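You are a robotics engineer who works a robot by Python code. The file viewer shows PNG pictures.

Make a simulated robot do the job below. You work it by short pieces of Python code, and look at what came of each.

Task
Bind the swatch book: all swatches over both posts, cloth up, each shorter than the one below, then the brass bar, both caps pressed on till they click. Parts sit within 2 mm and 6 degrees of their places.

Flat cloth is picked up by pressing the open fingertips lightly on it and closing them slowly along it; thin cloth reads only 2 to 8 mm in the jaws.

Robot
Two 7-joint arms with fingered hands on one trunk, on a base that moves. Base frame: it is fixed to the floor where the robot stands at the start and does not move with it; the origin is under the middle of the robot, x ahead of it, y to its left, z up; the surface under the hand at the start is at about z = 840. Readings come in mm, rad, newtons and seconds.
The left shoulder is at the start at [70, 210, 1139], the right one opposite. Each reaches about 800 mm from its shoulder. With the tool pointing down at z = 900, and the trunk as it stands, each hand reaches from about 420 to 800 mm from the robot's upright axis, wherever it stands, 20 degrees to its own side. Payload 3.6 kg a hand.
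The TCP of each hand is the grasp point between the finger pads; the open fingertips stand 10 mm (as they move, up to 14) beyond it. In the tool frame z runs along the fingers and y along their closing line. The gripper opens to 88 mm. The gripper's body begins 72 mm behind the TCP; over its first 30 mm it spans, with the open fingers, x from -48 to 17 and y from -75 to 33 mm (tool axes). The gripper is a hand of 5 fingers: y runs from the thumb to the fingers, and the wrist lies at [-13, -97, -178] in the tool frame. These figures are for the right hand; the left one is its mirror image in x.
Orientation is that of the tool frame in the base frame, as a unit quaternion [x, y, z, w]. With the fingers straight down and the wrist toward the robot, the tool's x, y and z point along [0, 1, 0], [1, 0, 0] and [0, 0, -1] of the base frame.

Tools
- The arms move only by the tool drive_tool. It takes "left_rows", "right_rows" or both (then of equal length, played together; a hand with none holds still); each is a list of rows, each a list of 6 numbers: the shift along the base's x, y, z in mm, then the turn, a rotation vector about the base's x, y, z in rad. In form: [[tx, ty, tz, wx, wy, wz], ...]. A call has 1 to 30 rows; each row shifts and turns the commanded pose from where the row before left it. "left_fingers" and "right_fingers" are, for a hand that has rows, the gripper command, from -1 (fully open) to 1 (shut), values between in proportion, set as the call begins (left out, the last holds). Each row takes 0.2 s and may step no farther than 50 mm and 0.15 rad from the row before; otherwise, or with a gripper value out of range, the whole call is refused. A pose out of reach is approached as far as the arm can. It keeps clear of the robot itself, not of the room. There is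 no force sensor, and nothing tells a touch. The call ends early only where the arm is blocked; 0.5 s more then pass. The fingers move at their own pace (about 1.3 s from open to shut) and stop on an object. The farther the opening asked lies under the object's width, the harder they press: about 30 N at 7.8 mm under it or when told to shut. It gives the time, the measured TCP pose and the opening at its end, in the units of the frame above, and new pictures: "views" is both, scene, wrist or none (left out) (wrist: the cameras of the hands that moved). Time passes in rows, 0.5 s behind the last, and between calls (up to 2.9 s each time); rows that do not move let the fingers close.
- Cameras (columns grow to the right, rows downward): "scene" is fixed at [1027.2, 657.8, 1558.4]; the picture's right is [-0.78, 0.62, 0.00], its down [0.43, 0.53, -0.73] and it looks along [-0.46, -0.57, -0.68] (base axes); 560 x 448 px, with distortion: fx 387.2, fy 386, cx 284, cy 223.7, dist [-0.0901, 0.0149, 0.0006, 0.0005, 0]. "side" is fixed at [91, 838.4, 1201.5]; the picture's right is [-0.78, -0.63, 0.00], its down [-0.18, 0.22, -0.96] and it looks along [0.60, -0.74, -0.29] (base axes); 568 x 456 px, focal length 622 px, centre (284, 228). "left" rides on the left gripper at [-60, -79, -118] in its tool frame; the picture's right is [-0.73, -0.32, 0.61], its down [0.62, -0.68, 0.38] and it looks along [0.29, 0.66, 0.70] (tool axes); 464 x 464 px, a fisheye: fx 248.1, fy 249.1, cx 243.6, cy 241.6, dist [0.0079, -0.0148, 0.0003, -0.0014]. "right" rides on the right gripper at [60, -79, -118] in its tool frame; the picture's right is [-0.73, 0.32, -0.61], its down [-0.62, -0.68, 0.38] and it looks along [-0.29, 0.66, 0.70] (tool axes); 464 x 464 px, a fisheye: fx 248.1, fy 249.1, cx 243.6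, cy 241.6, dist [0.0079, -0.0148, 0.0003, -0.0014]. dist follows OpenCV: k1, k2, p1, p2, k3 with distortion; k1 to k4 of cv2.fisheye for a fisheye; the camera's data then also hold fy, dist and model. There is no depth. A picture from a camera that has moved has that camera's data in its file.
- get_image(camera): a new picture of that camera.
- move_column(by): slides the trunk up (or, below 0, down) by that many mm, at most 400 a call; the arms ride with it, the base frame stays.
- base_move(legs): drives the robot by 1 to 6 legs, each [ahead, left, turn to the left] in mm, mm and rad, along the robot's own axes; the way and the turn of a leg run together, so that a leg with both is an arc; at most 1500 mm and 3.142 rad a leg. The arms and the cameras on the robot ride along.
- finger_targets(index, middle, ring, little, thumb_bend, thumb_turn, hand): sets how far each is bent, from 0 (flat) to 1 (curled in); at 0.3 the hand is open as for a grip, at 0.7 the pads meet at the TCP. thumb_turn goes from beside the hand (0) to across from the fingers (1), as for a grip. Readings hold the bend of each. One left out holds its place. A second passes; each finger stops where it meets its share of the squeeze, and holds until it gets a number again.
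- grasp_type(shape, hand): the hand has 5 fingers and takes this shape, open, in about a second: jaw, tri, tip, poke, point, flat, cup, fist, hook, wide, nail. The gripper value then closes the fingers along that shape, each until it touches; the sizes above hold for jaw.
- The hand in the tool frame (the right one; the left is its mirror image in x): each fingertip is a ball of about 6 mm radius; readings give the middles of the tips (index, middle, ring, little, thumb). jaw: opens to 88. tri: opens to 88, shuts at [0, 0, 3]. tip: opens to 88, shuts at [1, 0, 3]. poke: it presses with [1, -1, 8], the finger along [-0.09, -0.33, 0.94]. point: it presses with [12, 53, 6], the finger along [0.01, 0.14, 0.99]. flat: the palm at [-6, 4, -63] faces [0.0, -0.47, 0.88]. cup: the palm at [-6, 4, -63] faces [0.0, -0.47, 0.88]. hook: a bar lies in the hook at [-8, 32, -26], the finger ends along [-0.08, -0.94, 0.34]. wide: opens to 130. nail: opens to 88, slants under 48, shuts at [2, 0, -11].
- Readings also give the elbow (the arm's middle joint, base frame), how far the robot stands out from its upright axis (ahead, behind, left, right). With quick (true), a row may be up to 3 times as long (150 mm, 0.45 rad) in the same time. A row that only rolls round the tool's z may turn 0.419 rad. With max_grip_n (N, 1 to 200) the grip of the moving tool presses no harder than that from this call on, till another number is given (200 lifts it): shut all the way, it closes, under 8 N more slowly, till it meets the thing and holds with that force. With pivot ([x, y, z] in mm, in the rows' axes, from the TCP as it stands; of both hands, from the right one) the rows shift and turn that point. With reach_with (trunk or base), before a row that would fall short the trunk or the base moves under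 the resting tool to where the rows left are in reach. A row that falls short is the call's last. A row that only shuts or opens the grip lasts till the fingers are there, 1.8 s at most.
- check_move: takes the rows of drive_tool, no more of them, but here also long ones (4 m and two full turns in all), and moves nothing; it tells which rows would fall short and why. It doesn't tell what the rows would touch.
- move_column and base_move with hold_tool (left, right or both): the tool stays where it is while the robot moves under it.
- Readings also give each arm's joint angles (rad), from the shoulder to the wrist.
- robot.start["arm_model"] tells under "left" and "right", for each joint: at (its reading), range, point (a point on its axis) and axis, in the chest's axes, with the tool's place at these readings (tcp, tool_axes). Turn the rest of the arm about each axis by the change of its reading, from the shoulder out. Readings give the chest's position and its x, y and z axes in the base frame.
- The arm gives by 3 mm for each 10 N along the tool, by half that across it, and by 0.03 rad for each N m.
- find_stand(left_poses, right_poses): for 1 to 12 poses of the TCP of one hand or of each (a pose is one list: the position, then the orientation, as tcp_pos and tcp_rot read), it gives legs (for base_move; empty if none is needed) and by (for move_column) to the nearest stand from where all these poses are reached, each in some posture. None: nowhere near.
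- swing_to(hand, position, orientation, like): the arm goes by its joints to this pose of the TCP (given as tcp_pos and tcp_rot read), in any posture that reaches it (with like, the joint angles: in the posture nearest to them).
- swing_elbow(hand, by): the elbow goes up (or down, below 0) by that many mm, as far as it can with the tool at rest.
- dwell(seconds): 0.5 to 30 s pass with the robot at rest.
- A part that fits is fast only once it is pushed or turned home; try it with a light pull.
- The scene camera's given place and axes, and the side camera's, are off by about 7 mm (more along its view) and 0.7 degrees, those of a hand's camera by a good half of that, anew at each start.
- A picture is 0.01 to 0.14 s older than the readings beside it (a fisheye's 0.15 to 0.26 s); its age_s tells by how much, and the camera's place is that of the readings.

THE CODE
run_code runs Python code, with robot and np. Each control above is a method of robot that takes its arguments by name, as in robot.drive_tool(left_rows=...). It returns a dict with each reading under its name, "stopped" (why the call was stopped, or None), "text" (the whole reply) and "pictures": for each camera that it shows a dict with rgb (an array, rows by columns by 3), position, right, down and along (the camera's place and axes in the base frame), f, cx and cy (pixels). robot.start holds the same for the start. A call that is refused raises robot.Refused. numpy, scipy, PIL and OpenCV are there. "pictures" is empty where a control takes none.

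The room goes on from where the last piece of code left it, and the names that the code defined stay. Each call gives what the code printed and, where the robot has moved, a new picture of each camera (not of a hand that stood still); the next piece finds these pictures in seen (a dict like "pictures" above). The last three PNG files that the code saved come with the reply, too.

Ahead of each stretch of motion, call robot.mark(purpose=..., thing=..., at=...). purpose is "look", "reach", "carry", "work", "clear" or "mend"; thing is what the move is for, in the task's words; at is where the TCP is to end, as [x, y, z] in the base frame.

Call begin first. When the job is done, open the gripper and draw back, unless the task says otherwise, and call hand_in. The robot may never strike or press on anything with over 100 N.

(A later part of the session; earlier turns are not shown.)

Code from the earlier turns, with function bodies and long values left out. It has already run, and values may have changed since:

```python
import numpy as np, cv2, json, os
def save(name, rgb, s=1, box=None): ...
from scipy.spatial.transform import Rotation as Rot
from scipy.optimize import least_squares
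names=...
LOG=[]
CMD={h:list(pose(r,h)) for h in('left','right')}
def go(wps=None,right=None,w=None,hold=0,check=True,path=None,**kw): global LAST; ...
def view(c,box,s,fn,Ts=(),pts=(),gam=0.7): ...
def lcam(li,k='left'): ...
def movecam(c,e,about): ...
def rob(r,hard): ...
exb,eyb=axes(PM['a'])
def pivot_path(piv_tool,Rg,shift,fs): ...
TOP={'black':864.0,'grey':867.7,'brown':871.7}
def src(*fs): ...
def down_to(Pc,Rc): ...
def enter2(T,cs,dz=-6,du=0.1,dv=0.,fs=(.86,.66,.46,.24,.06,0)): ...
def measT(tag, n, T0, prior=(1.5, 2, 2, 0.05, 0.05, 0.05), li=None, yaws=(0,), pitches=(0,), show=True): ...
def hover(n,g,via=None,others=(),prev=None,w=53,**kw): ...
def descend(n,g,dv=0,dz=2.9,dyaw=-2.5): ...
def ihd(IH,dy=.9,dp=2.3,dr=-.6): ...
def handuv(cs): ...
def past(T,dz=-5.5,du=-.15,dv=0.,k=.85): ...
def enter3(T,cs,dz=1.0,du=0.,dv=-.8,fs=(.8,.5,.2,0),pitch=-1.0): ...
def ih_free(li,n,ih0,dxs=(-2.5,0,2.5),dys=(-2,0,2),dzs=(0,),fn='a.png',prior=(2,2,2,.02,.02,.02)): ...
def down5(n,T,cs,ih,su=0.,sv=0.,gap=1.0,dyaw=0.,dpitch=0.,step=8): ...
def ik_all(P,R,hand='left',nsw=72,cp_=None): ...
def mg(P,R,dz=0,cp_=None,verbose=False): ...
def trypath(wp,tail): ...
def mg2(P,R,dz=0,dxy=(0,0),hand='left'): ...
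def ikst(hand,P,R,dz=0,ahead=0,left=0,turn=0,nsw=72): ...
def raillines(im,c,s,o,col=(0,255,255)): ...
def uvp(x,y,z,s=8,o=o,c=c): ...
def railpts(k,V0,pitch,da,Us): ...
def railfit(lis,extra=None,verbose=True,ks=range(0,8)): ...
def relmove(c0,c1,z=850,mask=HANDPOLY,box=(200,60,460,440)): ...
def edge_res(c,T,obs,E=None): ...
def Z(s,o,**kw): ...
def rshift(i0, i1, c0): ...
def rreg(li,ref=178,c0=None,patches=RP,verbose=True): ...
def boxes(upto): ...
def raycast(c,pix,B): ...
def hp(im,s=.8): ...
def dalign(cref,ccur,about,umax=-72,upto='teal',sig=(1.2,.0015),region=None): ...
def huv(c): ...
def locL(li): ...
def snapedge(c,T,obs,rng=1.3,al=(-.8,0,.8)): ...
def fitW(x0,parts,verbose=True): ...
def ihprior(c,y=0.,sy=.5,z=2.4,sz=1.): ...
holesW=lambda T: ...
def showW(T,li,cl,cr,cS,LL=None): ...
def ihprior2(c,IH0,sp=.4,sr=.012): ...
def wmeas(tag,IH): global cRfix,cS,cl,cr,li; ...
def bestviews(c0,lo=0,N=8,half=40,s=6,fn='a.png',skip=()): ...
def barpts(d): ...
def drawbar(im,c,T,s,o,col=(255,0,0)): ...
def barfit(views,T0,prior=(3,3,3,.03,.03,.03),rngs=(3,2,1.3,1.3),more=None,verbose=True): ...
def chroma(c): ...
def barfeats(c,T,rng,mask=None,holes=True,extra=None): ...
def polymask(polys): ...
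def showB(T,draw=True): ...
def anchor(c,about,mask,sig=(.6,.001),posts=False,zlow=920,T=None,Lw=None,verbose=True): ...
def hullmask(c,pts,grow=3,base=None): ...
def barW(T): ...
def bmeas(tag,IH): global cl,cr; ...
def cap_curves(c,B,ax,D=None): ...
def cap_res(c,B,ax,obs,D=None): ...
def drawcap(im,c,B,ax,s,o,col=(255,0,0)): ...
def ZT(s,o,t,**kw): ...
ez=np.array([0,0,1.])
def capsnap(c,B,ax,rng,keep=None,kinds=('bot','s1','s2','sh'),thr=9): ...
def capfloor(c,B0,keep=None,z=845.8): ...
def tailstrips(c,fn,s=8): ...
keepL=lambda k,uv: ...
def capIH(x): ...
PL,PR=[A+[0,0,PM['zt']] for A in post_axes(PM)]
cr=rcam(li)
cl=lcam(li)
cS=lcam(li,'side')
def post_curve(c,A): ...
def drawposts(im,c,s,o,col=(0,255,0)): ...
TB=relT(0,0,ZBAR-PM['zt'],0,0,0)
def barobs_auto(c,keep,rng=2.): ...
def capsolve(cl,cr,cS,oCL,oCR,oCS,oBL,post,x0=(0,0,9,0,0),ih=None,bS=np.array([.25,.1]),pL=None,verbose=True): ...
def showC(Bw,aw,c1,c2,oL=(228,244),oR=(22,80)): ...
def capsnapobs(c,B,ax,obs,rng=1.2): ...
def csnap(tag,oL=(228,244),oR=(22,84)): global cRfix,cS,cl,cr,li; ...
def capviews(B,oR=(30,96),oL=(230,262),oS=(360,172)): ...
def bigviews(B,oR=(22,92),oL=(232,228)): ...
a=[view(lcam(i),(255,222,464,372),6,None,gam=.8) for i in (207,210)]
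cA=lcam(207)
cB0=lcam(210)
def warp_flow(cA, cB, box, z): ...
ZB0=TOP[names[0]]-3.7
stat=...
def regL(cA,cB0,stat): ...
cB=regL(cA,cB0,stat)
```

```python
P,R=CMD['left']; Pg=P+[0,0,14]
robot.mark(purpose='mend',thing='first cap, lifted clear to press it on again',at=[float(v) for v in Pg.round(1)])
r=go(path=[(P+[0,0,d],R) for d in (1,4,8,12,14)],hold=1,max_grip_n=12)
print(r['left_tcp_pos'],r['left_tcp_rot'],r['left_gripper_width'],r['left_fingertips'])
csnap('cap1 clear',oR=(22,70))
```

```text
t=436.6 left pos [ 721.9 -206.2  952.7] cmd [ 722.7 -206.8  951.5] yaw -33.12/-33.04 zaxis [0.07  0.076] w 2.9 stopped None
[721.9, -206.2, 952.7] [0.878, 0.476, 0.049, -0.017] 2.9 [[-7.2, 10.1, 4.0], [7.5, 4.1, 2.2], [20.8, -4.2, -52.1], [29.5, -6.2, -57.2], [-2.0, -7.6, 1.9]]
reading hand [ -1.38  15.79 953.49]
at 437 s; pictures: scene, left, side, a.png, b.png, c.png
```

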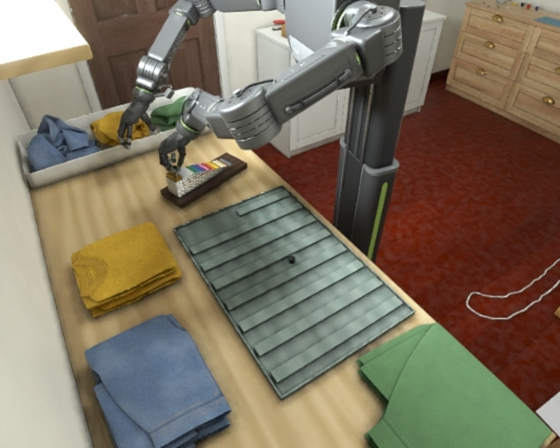

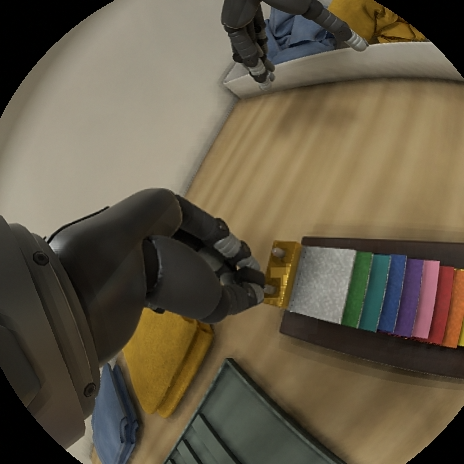

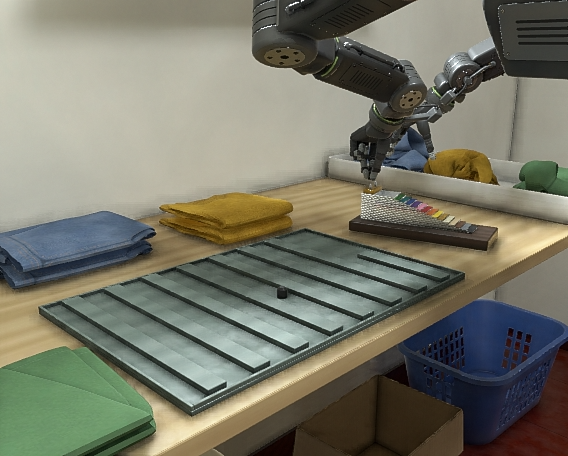

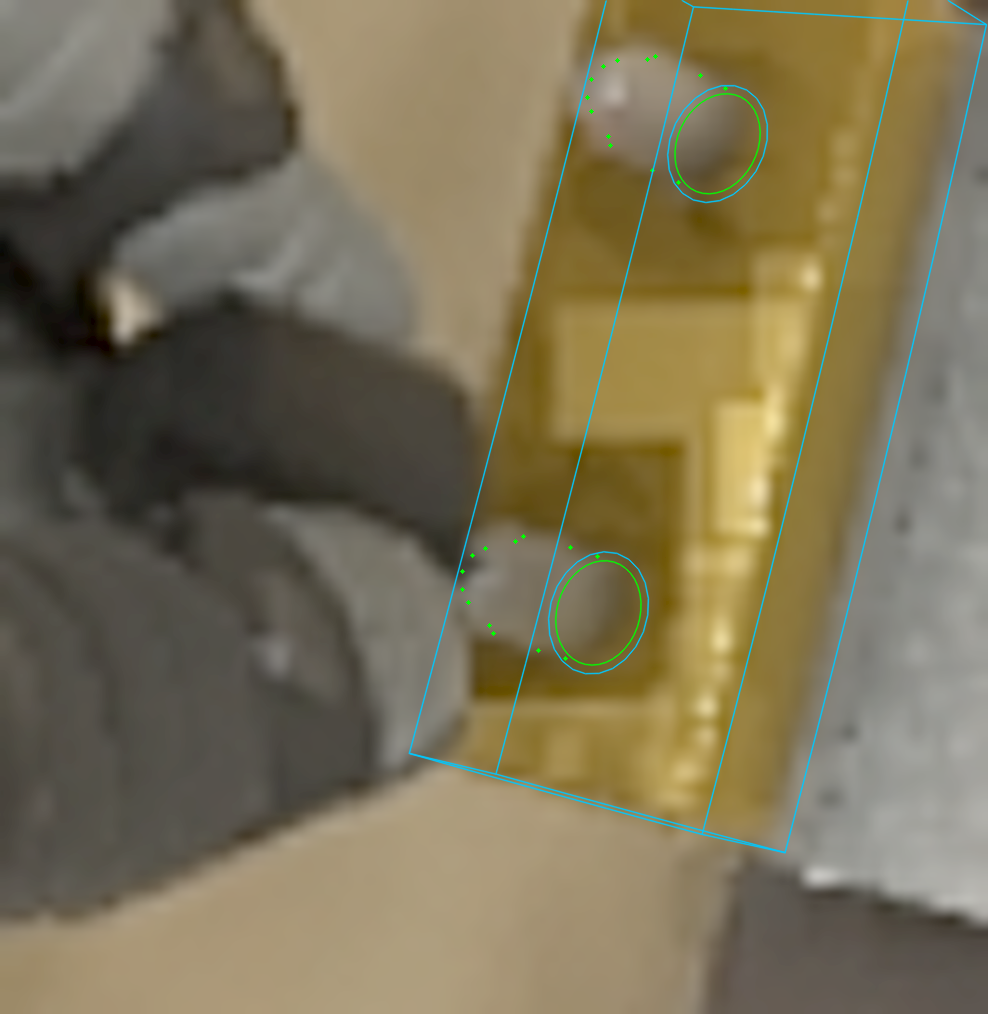

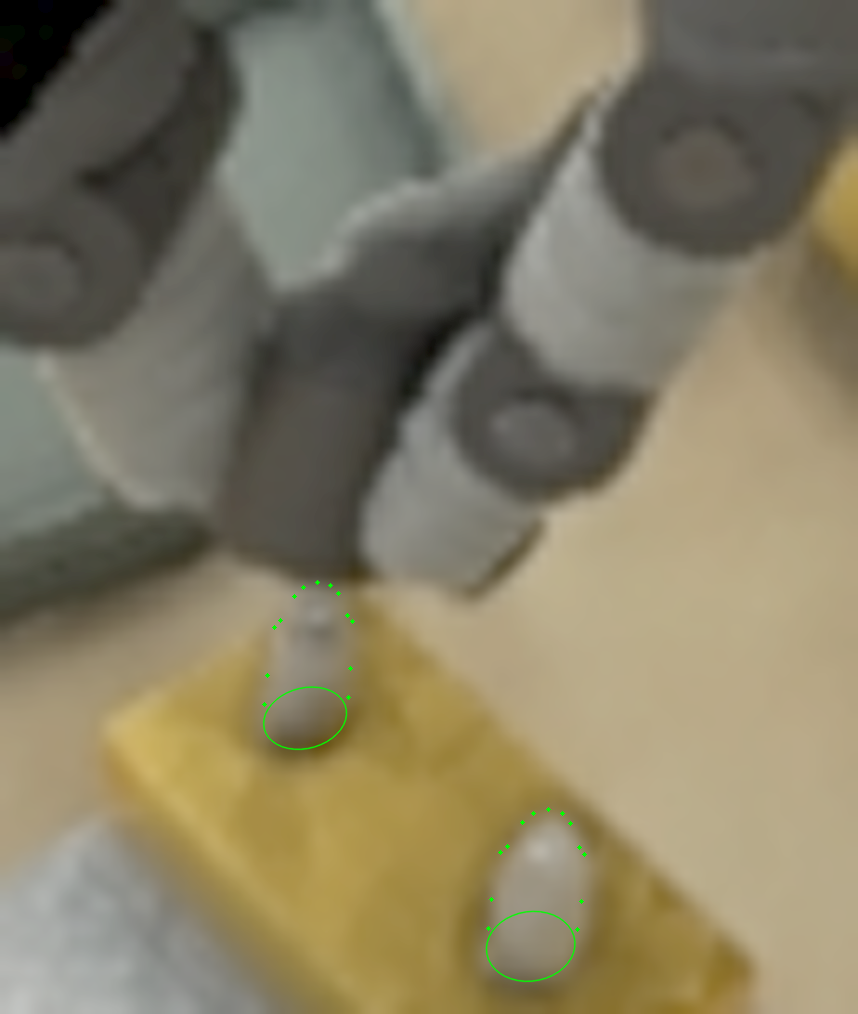

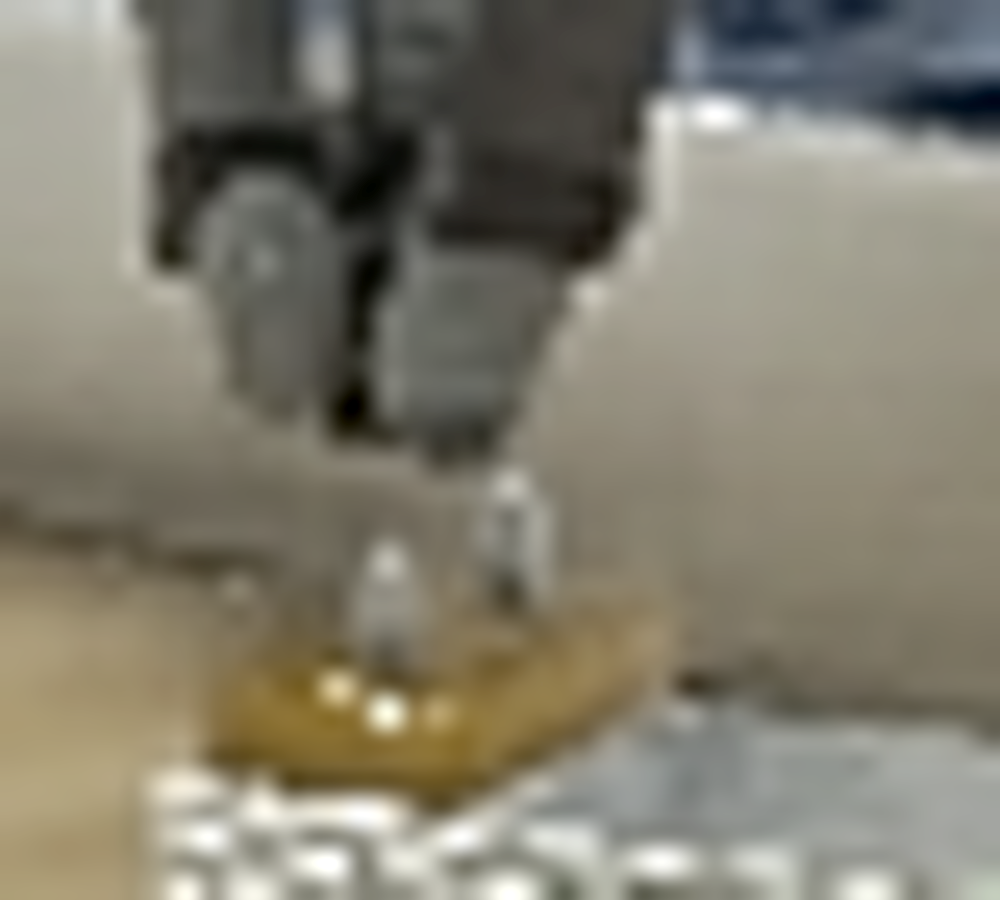

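```python
oL=(228,252); oR=(28,80)
Bn=PL+[0,0,8.5]
a=view(cl,(*oL,oL[0]+50,oL[1]+56),16,None,gam=.4); b=view(cr,(*oR,oR[0]+44,oR[1]+56),16,None,gam=.4); save('a.png',np.concatenate([a,b],1))
drawcap(a,cl,Bn,ez,16,oL); drawcap(b,cr,Bn,ez,16,oR); drawposts(a,cl,16,oL); drawposts(b,cr,16,oR); save('b.png',np.concatenate([a,b],1))
s_=view(cS,(360,164,382,192),30,None,gam=.6); s2=s_.copy(); drawcap(s2,cS,Bn,ez,30,(360-.25,164-.1)); drawposts(s2,cS,30,(360-.25,164-.1)); save('c.png',np.concatenate([s_,s2],1))
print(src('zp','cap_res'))
```

```text
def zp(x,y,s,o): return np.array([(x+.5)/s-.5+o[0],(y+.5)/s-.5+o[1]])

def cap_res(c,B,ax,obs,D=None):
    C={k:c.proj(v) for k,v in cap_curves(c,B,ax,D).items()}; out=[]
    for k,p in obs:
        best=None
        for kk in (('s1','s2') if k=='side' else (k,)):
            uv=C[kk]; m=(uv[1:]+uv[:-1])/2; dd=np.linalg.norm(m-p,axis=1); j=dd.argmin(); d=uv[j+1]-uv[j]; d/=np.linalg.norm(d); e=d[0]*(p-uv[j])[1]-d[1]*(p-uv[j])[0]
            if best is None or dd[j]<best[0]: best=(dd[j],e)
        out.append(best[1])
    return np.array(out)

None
at 437 s; pictures: a.png, b.png, c.png
```

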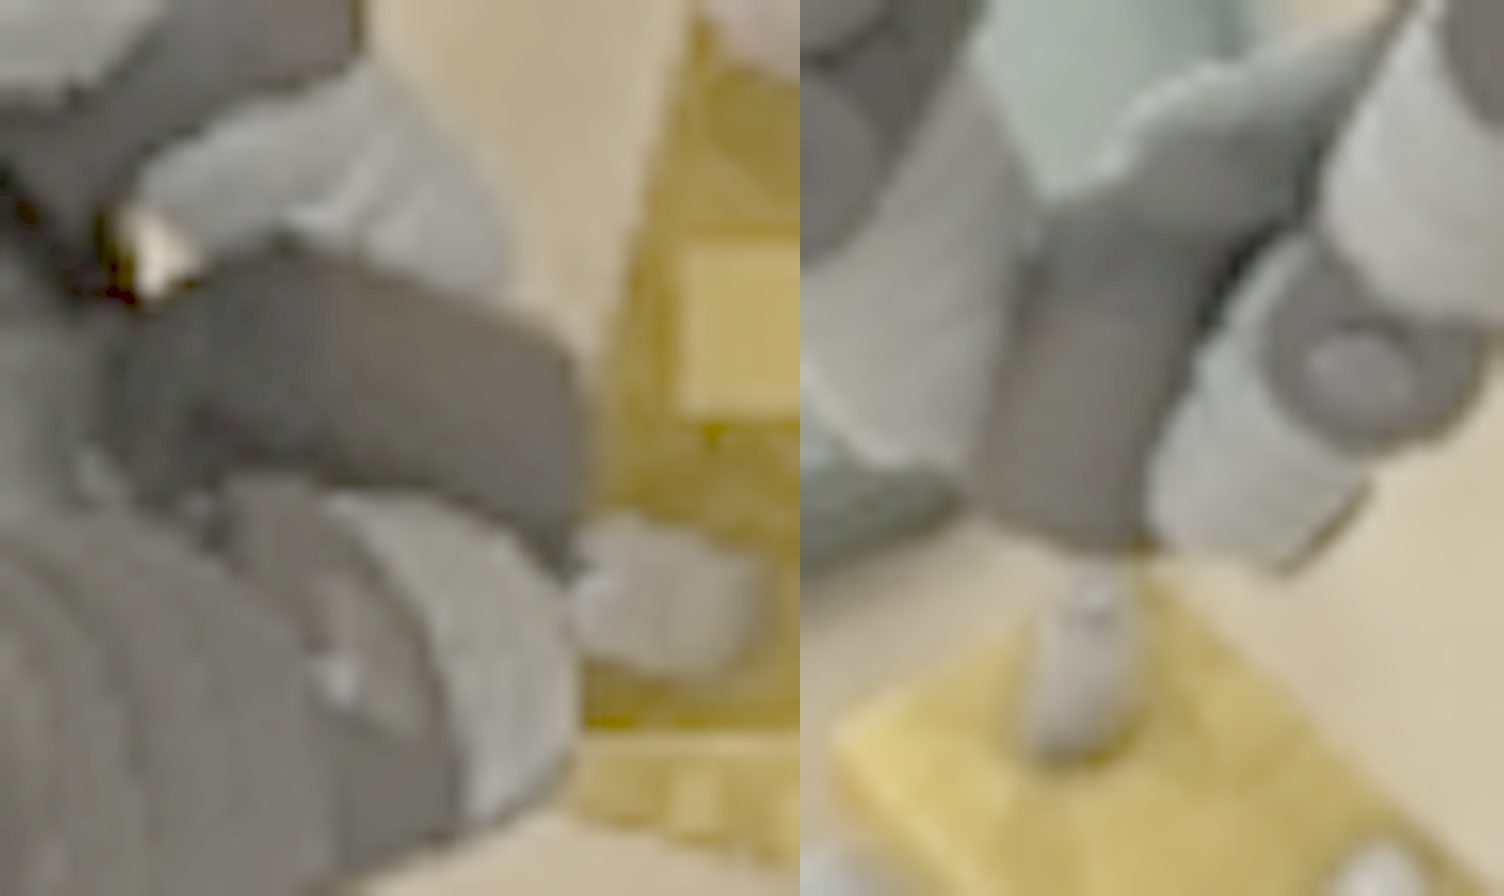

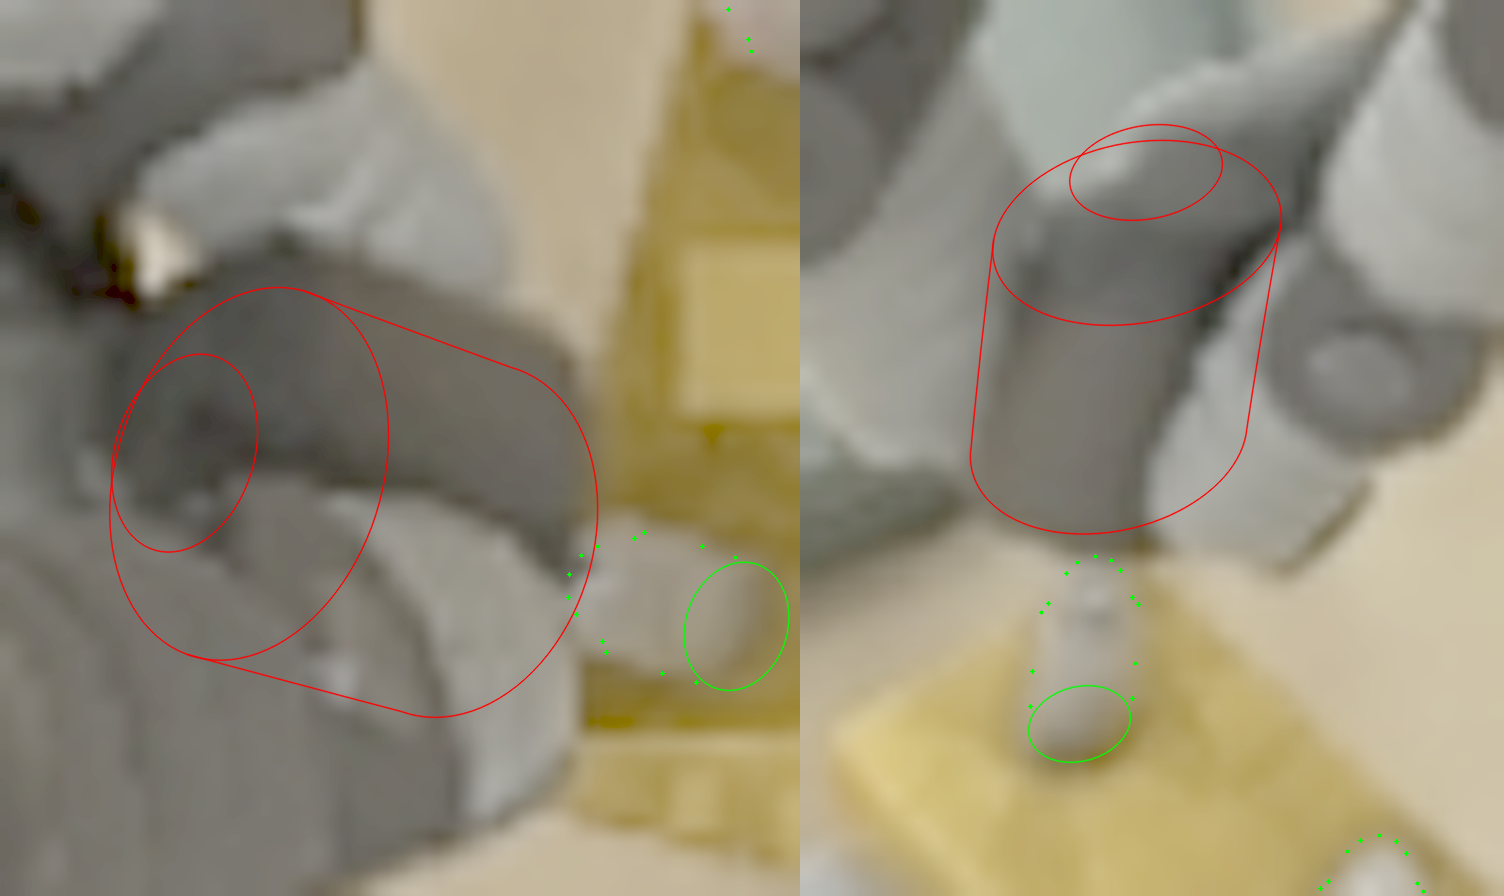

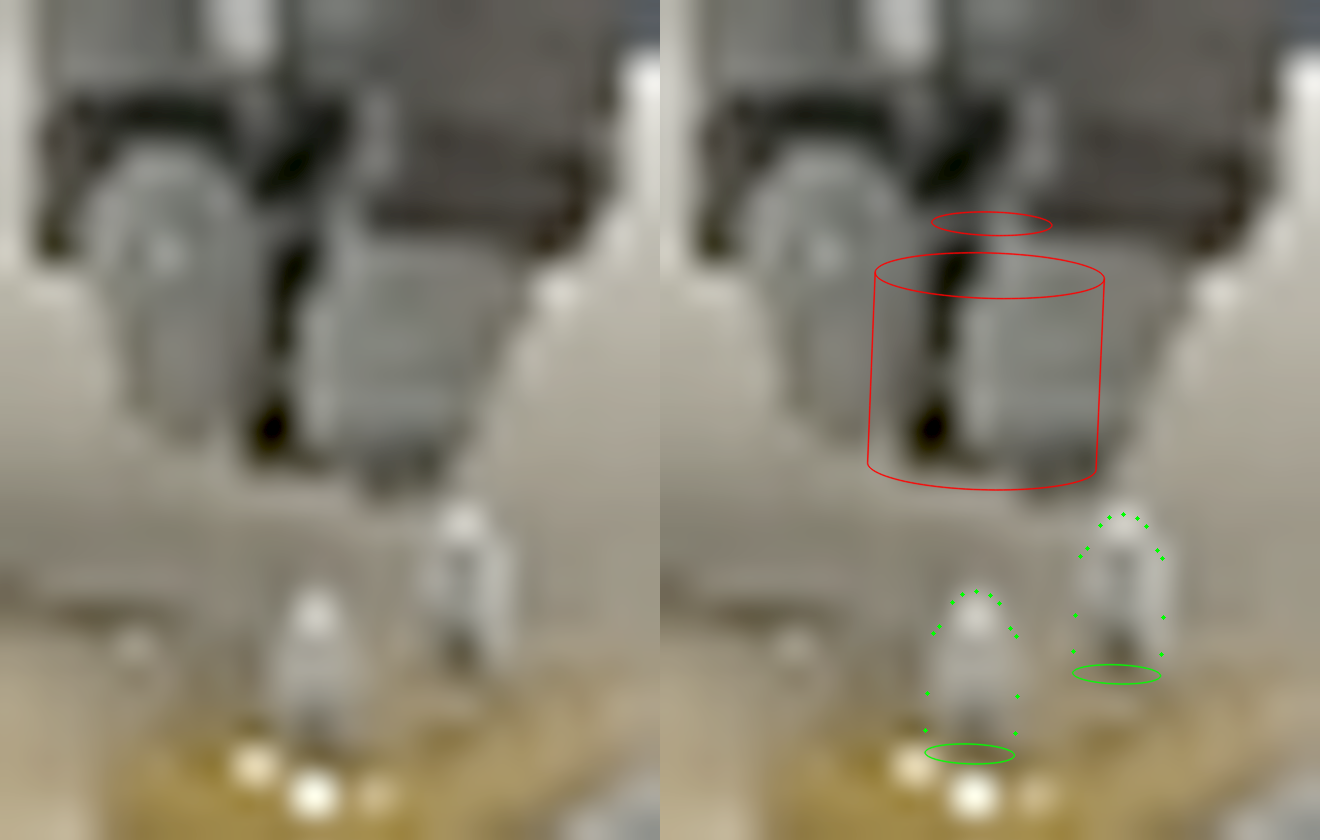

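```python
oCL=capsnapobs(cl,PL+[0,0,8.5]-1.2*eyb,ez,Z(16,oL,side=[(330,250),(400,275),(470,305),(520,325)],bot=[(570,365),(588,420),(590,470)],sh=[(215,255),(280,237)]))
oCR=capsnapobs(cr,PL+[0,0,8.5]-1.2*eyb,ez,Z(16,oR,bot=[(175,505),(210,528),(260,548),(310,553)],side=[(172,470)],sh=[(260,205),(300,185)]))
oCS=Z(30,(360,164),bot=[(270,470),(310,478)],side=[(245,440)])
oBL=Z(13,(228,244),head=[(578,30),(520,290),(492,400)],near=[(560,800),(620,820)])
pL=[(PL-[0,0,3],cl.proj((PL-[0,0,3])[None])[0]+[-.8,-.9]),(PR-[0,0,3],cl.proj((PR-[0,0,3])[None])[0]+[-1.1,-.9])]
x,xi,Bw,aw,c1,c2=capsolve(cl,cr,cS,oCL,oCR,oCS,oBL,PL,(0,-1,8.5,0,0),ih=(np.array([-.5,2,12.2,7,2.]),np.array([3,3,3,8,8.])),pL=pL)
showC(Bw,aw,c1,c2,(228,244),(22,70))
```

```text
cap u,v,z,tilt u,v [-1.44 -2.01  8.62  7.34 -0.95] sig [0.39 0.27 0.31 3.38 1.58] cam [-0.55  0.03 -0.75  0.09  0.08  0.14]
     [ 0.3 -0.  -0.1  0.3  0.5  0.7  0.6  0.4  0.1]
     [-2.3 -0.   0.2 -0.1  0.   0.4  0.9]
     [0.8 0.1 0.8]
     [-0.5  0.6  0.7  0.7  1.2]
     [-0.9  1.  -0.1  0.9]
     [-1.1  0.4 -0.6  0.4  0.6]
in hand [-3.93  3.15 10.43 10.37  7.03] hand [ -1.91  15.92 952.74] track [-0.65  1.08  1.24]
at 437 s; pictures: a.png, b.png
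```

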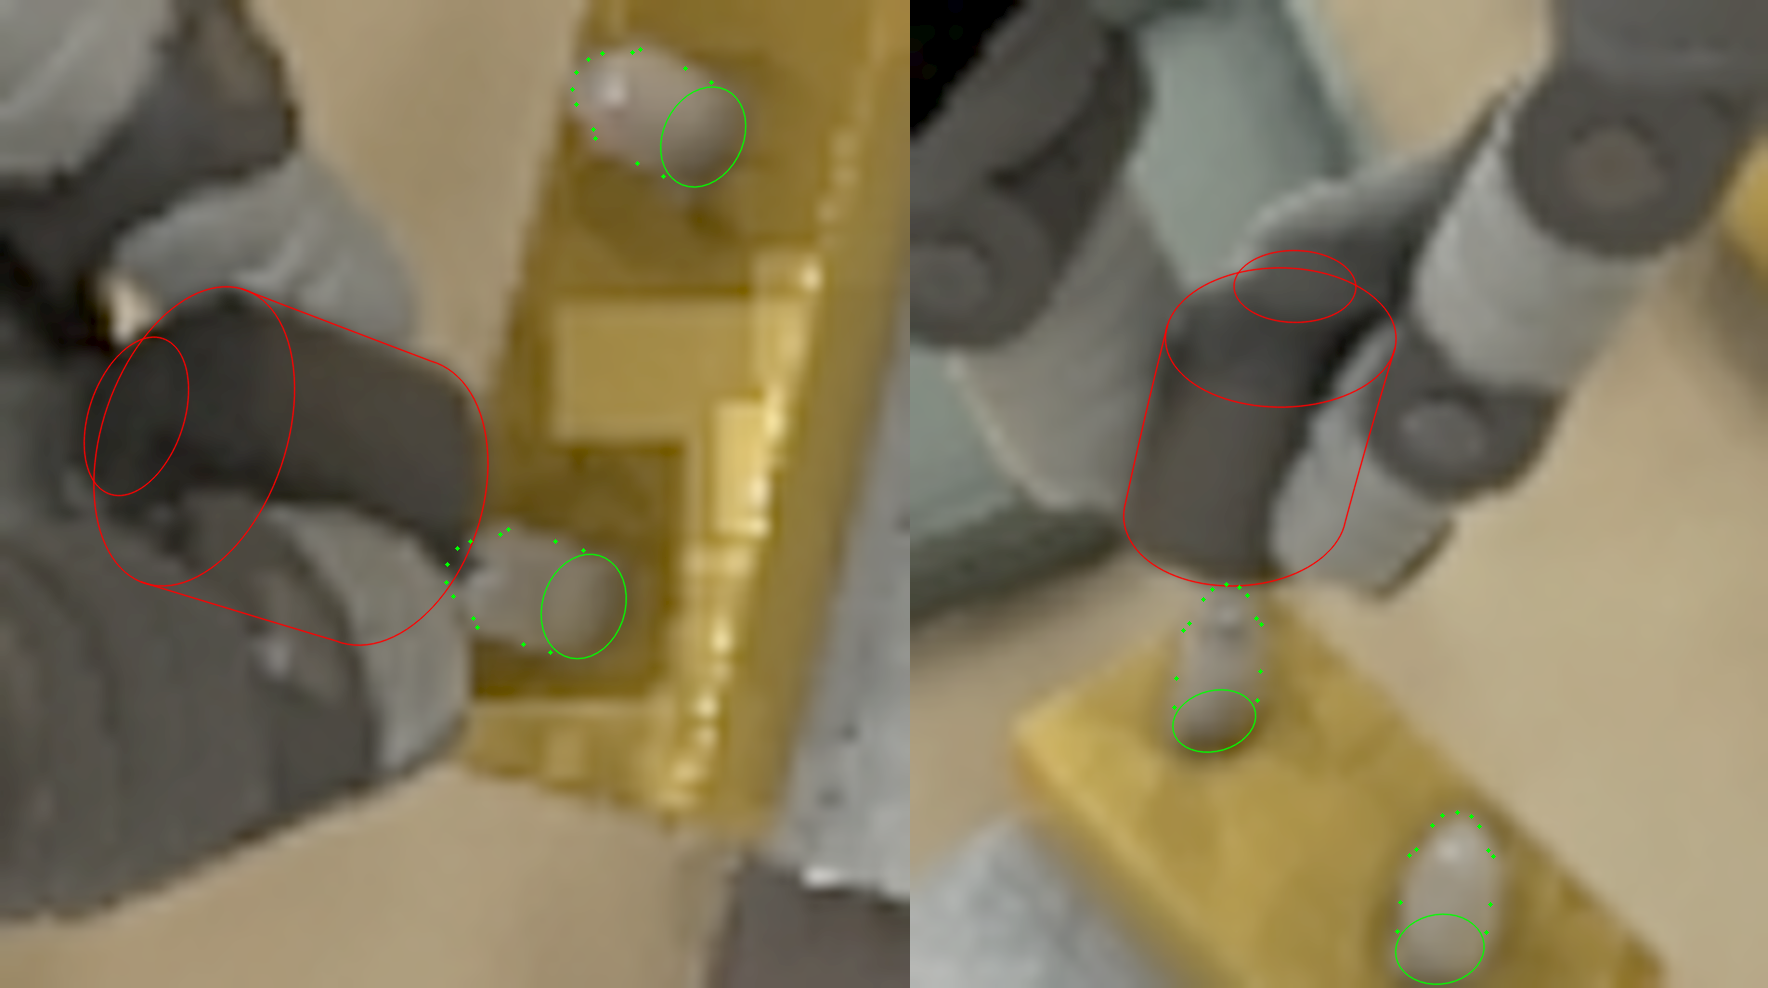

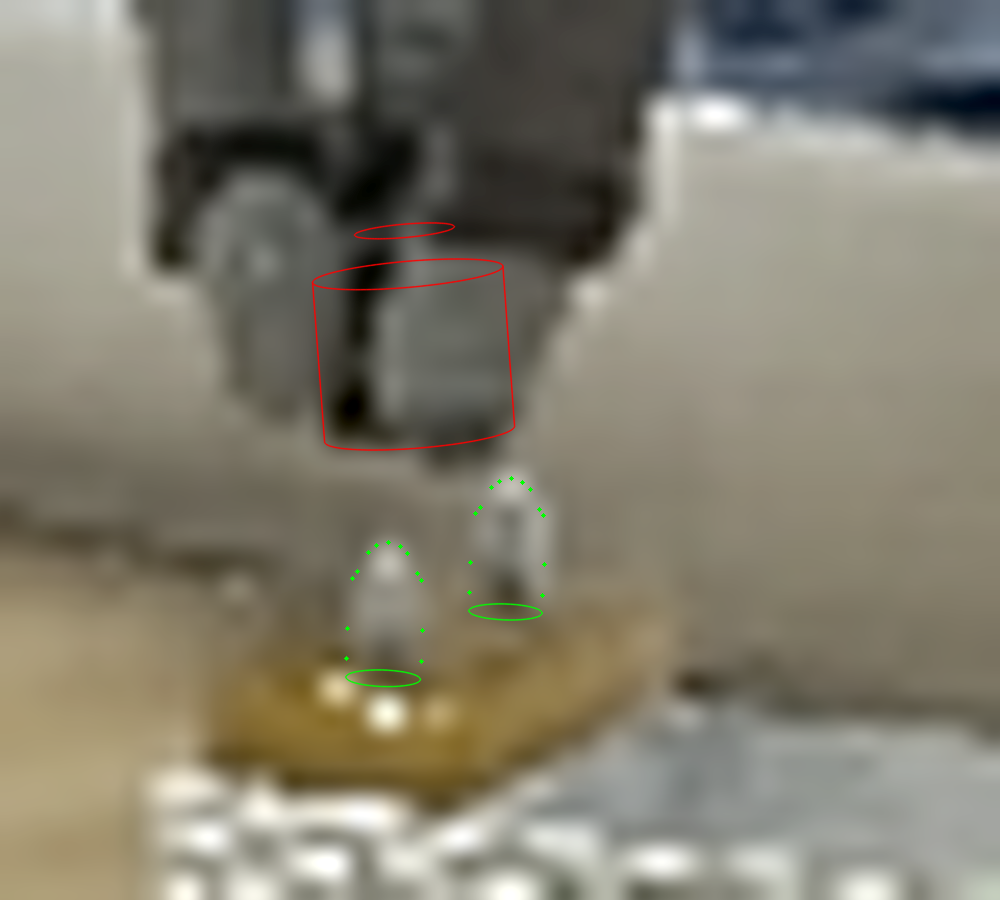

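```python
P,R=CMD['left']
Rg=Rot.from_rotvec(-np.radians(3)*eyb).as_matrix()@R
print((Rg@R.T@aw)@exb)
shift=1.2*exb+1.9*eyb-10.0*ez
path=pivot_path(xi[:3],Rg,shift,[(0,0)])  # placeholder for shape
C=P+R@xi[:3]; wv=Rot.from_matrix(Rg@R.T).as_rotvec(); path=[]
for f,h in ((.5,1),(.9,3.5),(1,6.5),(1,9),(1,10)):
    Rk=Rot.from_rotvec(wv*f).as_matrix()@R; path.append((C+f*(1.2*exb+1.9*eyb)-h*ez-Rk@xi[:3],Rk))
robot.mark(purpose='mend',thing='first cap, back onto the left post',at=[float(v) for v in (path[-1][0]-[0,0,6]).round(1)])
r=go(path=path,hold=1)
print(r['left_tcp_pos'],r['left_tcp_rot'],r['left_gripper_width'],r['left_fingertips'])
csnap('cap1 tip again')
def zoomviews(Bn,ax=ez,oL=(228,252),oR=(28,86),oS=(360,168)):
    a=view(cl,(*oL,oL[0]+50,oL[1]+56),16,None,gam=.4); b=view(cr,(*oR,oR[0]+44,oR[1]+56),16,None,gam=.4); save('a.png',np.concatenate([a,b],1))
    drawcap(a,cl,Bn,ax,16,oL); drawcap(b,cr,Bn,ax,16,oR); drawposts(a,cl,16,oL); drawposts(b,cr,16,oR); drawbar(a,cl,TB,16,oL,(0,200,255)); save('b.png',np.concatenate([a,b],1))
    s_=view(cS,(*oS,oS[0]+22,oS[1]+28),30,None,gam=.6); s2=s_.copy(); drawcap(s2,cS,Bn,ax,30,(oS[0]-.25,oS[1]-.1)); drawposts(s2,cS,30,(oS[0]-.25,oS[1]-.1)); save('c.png',np.concatenate([s_,s2],1))
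zoomviews(PL-[0,0,1.4])
```

```text
0.07632733887436671
t=438.4 left pos [ 722.3 -204.8  942.3] cmd [ 722.98 -204.82  941.46] yaw -33.08/-33.11 zaxis [0.122 0.089] w 3.8 stopped None
[722.3, -204.8, 942.3] [0.876, 0.477, 0.075, -0.01] 3.8 [[-7.7, 9.3, 3.8], [7.9, 5.0, 1.7], [21.0, -4.8, -50.3], [29.9, -6.0, -55.3], [-1.4, -9.9, 1.3]]
reading hand [ -1.69  17.91 943.12]
at 438 s; pictures: scene, left, side, a.png, b.png, c.png
```

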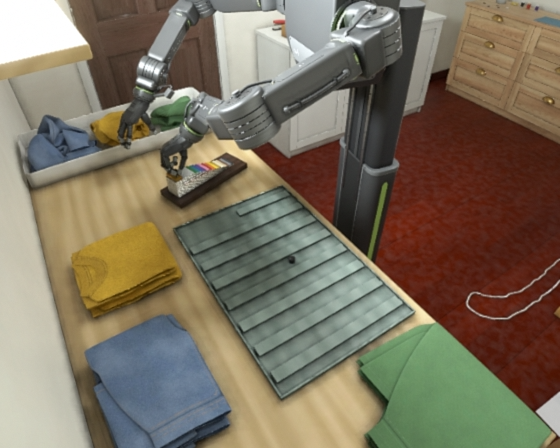

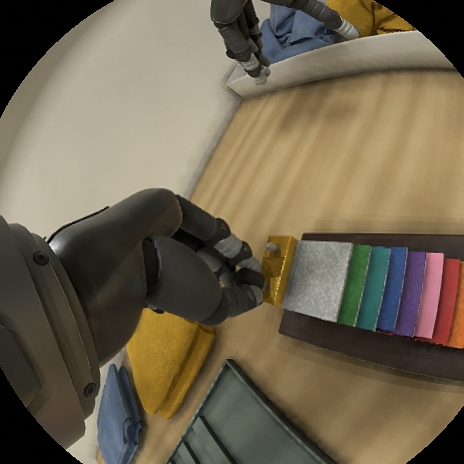

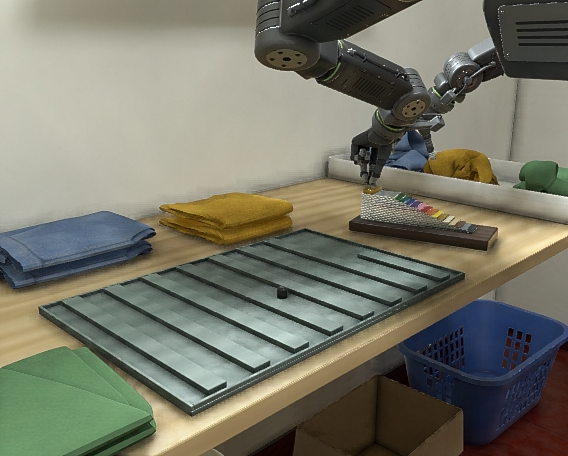

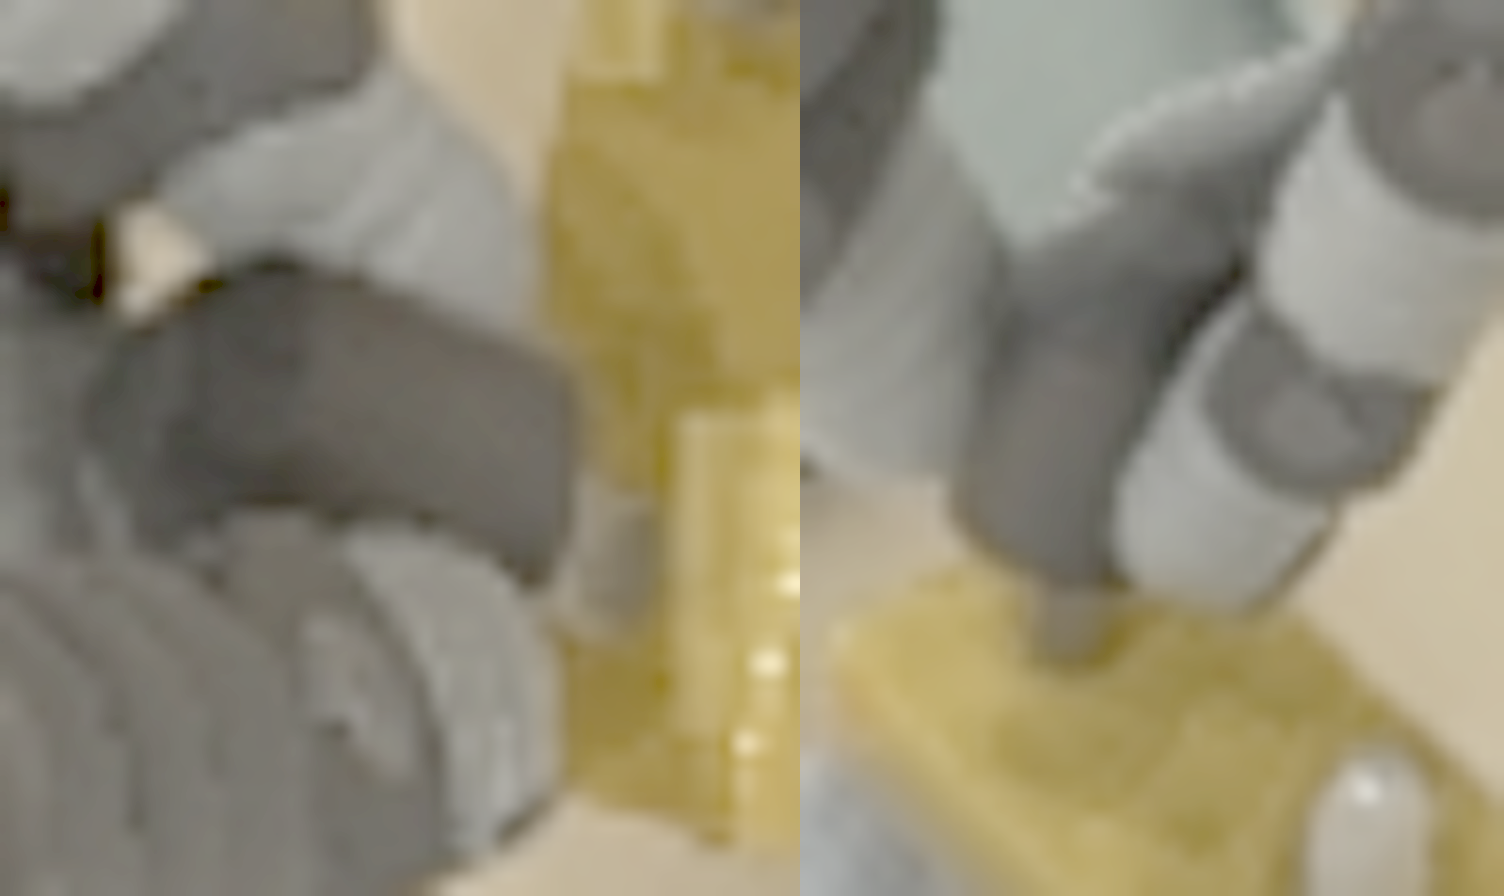

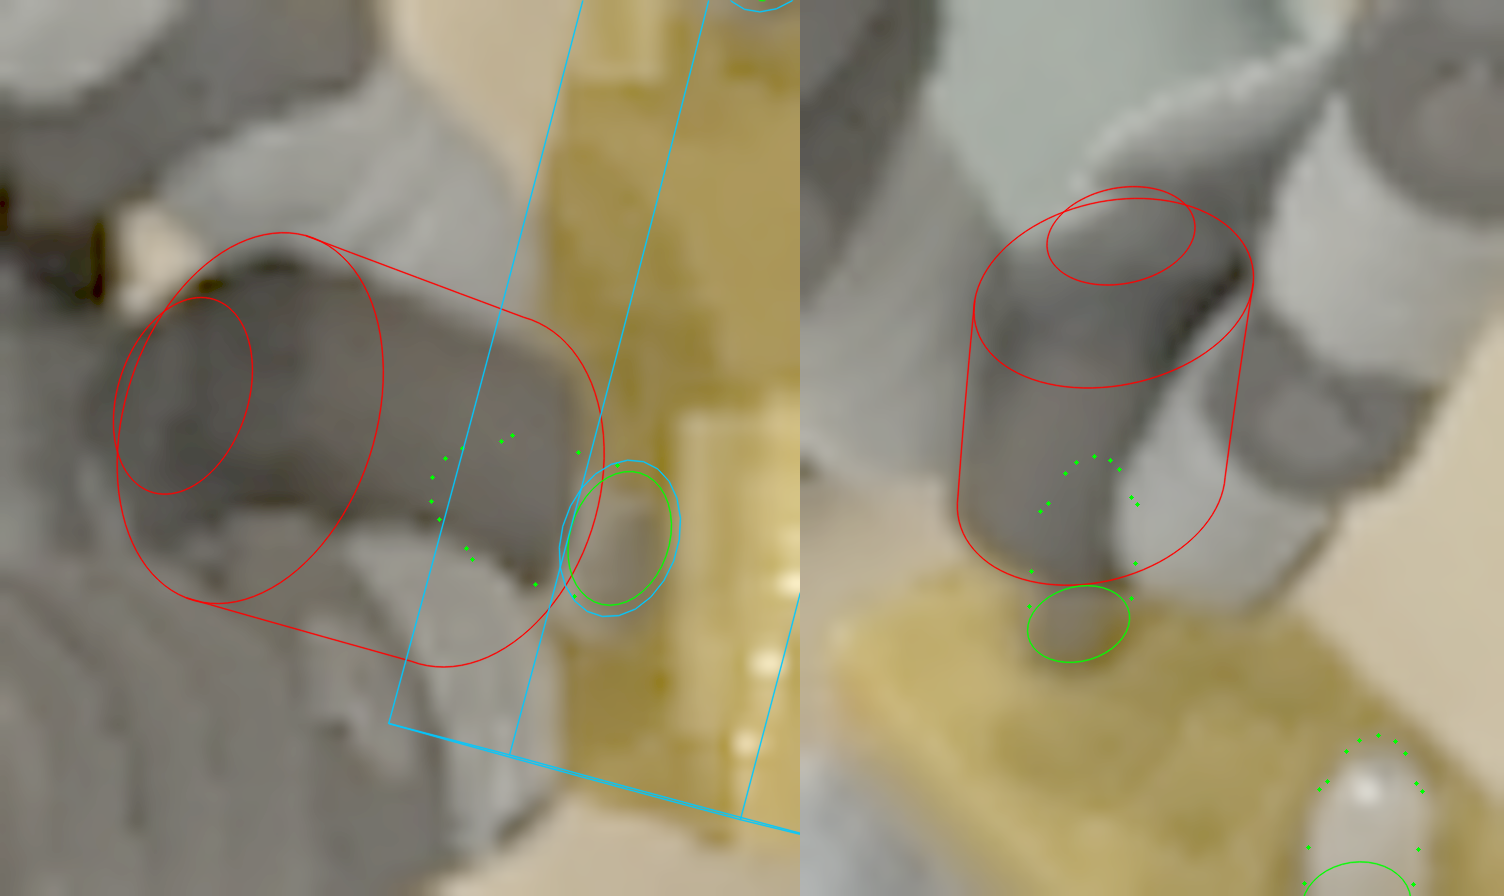

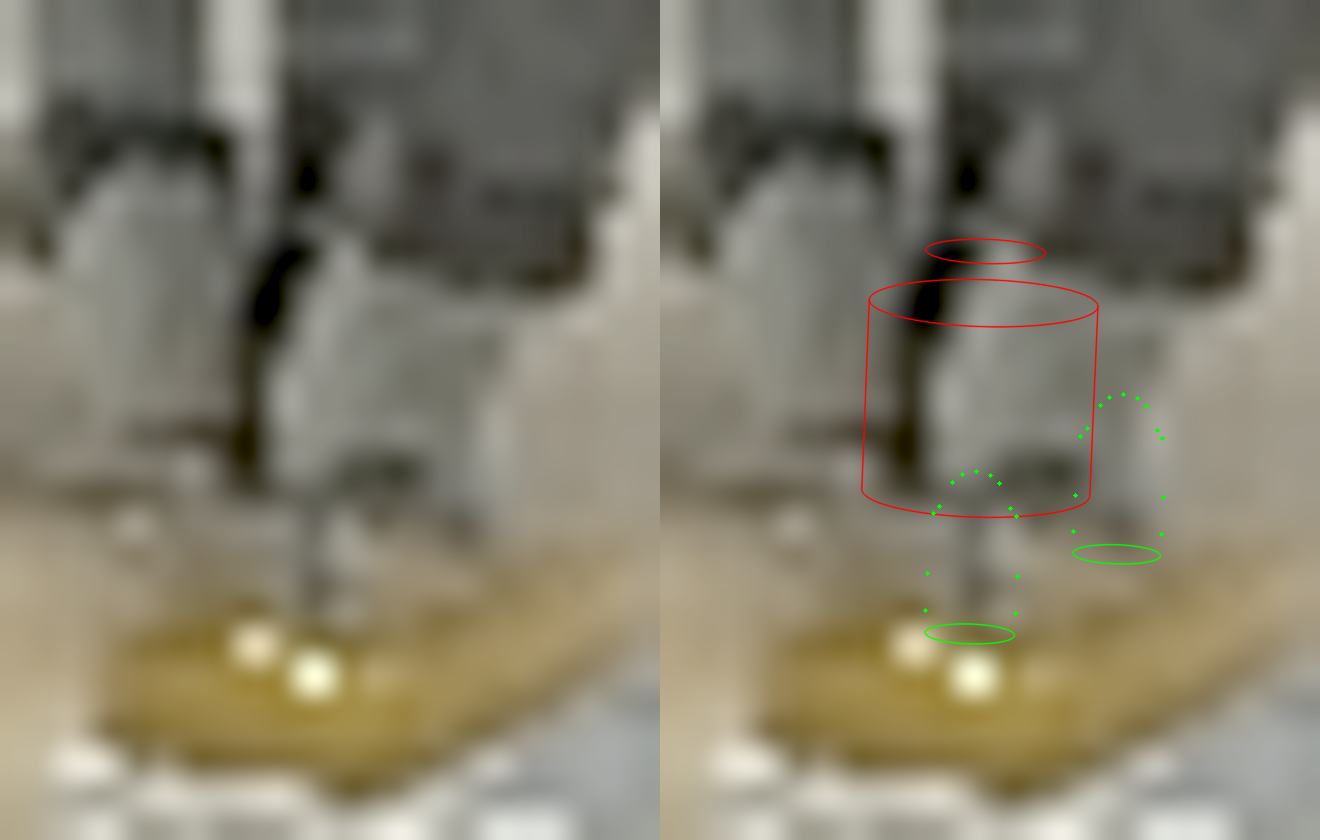

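```python
P,R=CMD['left']
robot.mark(purpose='mend',thing='first cap, slid down the left post and let go',at=[float(v) for v in (P-[0,0,7]).round(1)])
r=go(path=[(P-[0,0,d],R) for d in (1.5,4,6,7)],hold=1)
print(r['left_tcp_pos'],r['left_tcp_rot'],r['left_gripper_width'],r['left_fingertips'])
csnap('cap1 slid again'); zoomviews(PL-[0,0,8.4],oR=(28,90))
```

```text
t=440.1 left pos [ 721.9 -204.9  936.3] cmd [ 722.98 -204.82  934.46] yaw -33.08/-33.11 zaxis [0.121 0.086] w 3.4 stopped None
[721.9, -204.9, 936.3] [0.876, 0.477, 0.074, -0.009] 3.4 [[-7.7, 9.3, 3.8], [8.0, 4.0, 2.0], [21.0, -4.8, -50.3], [29.9, -6.0, -55.3], [-0.9, -10.0, 2.6]]
reading hand [ -1.1   16.83 936.72]
at 440 s; pictures: scene, left, side, a.png, b.png, c.png
```

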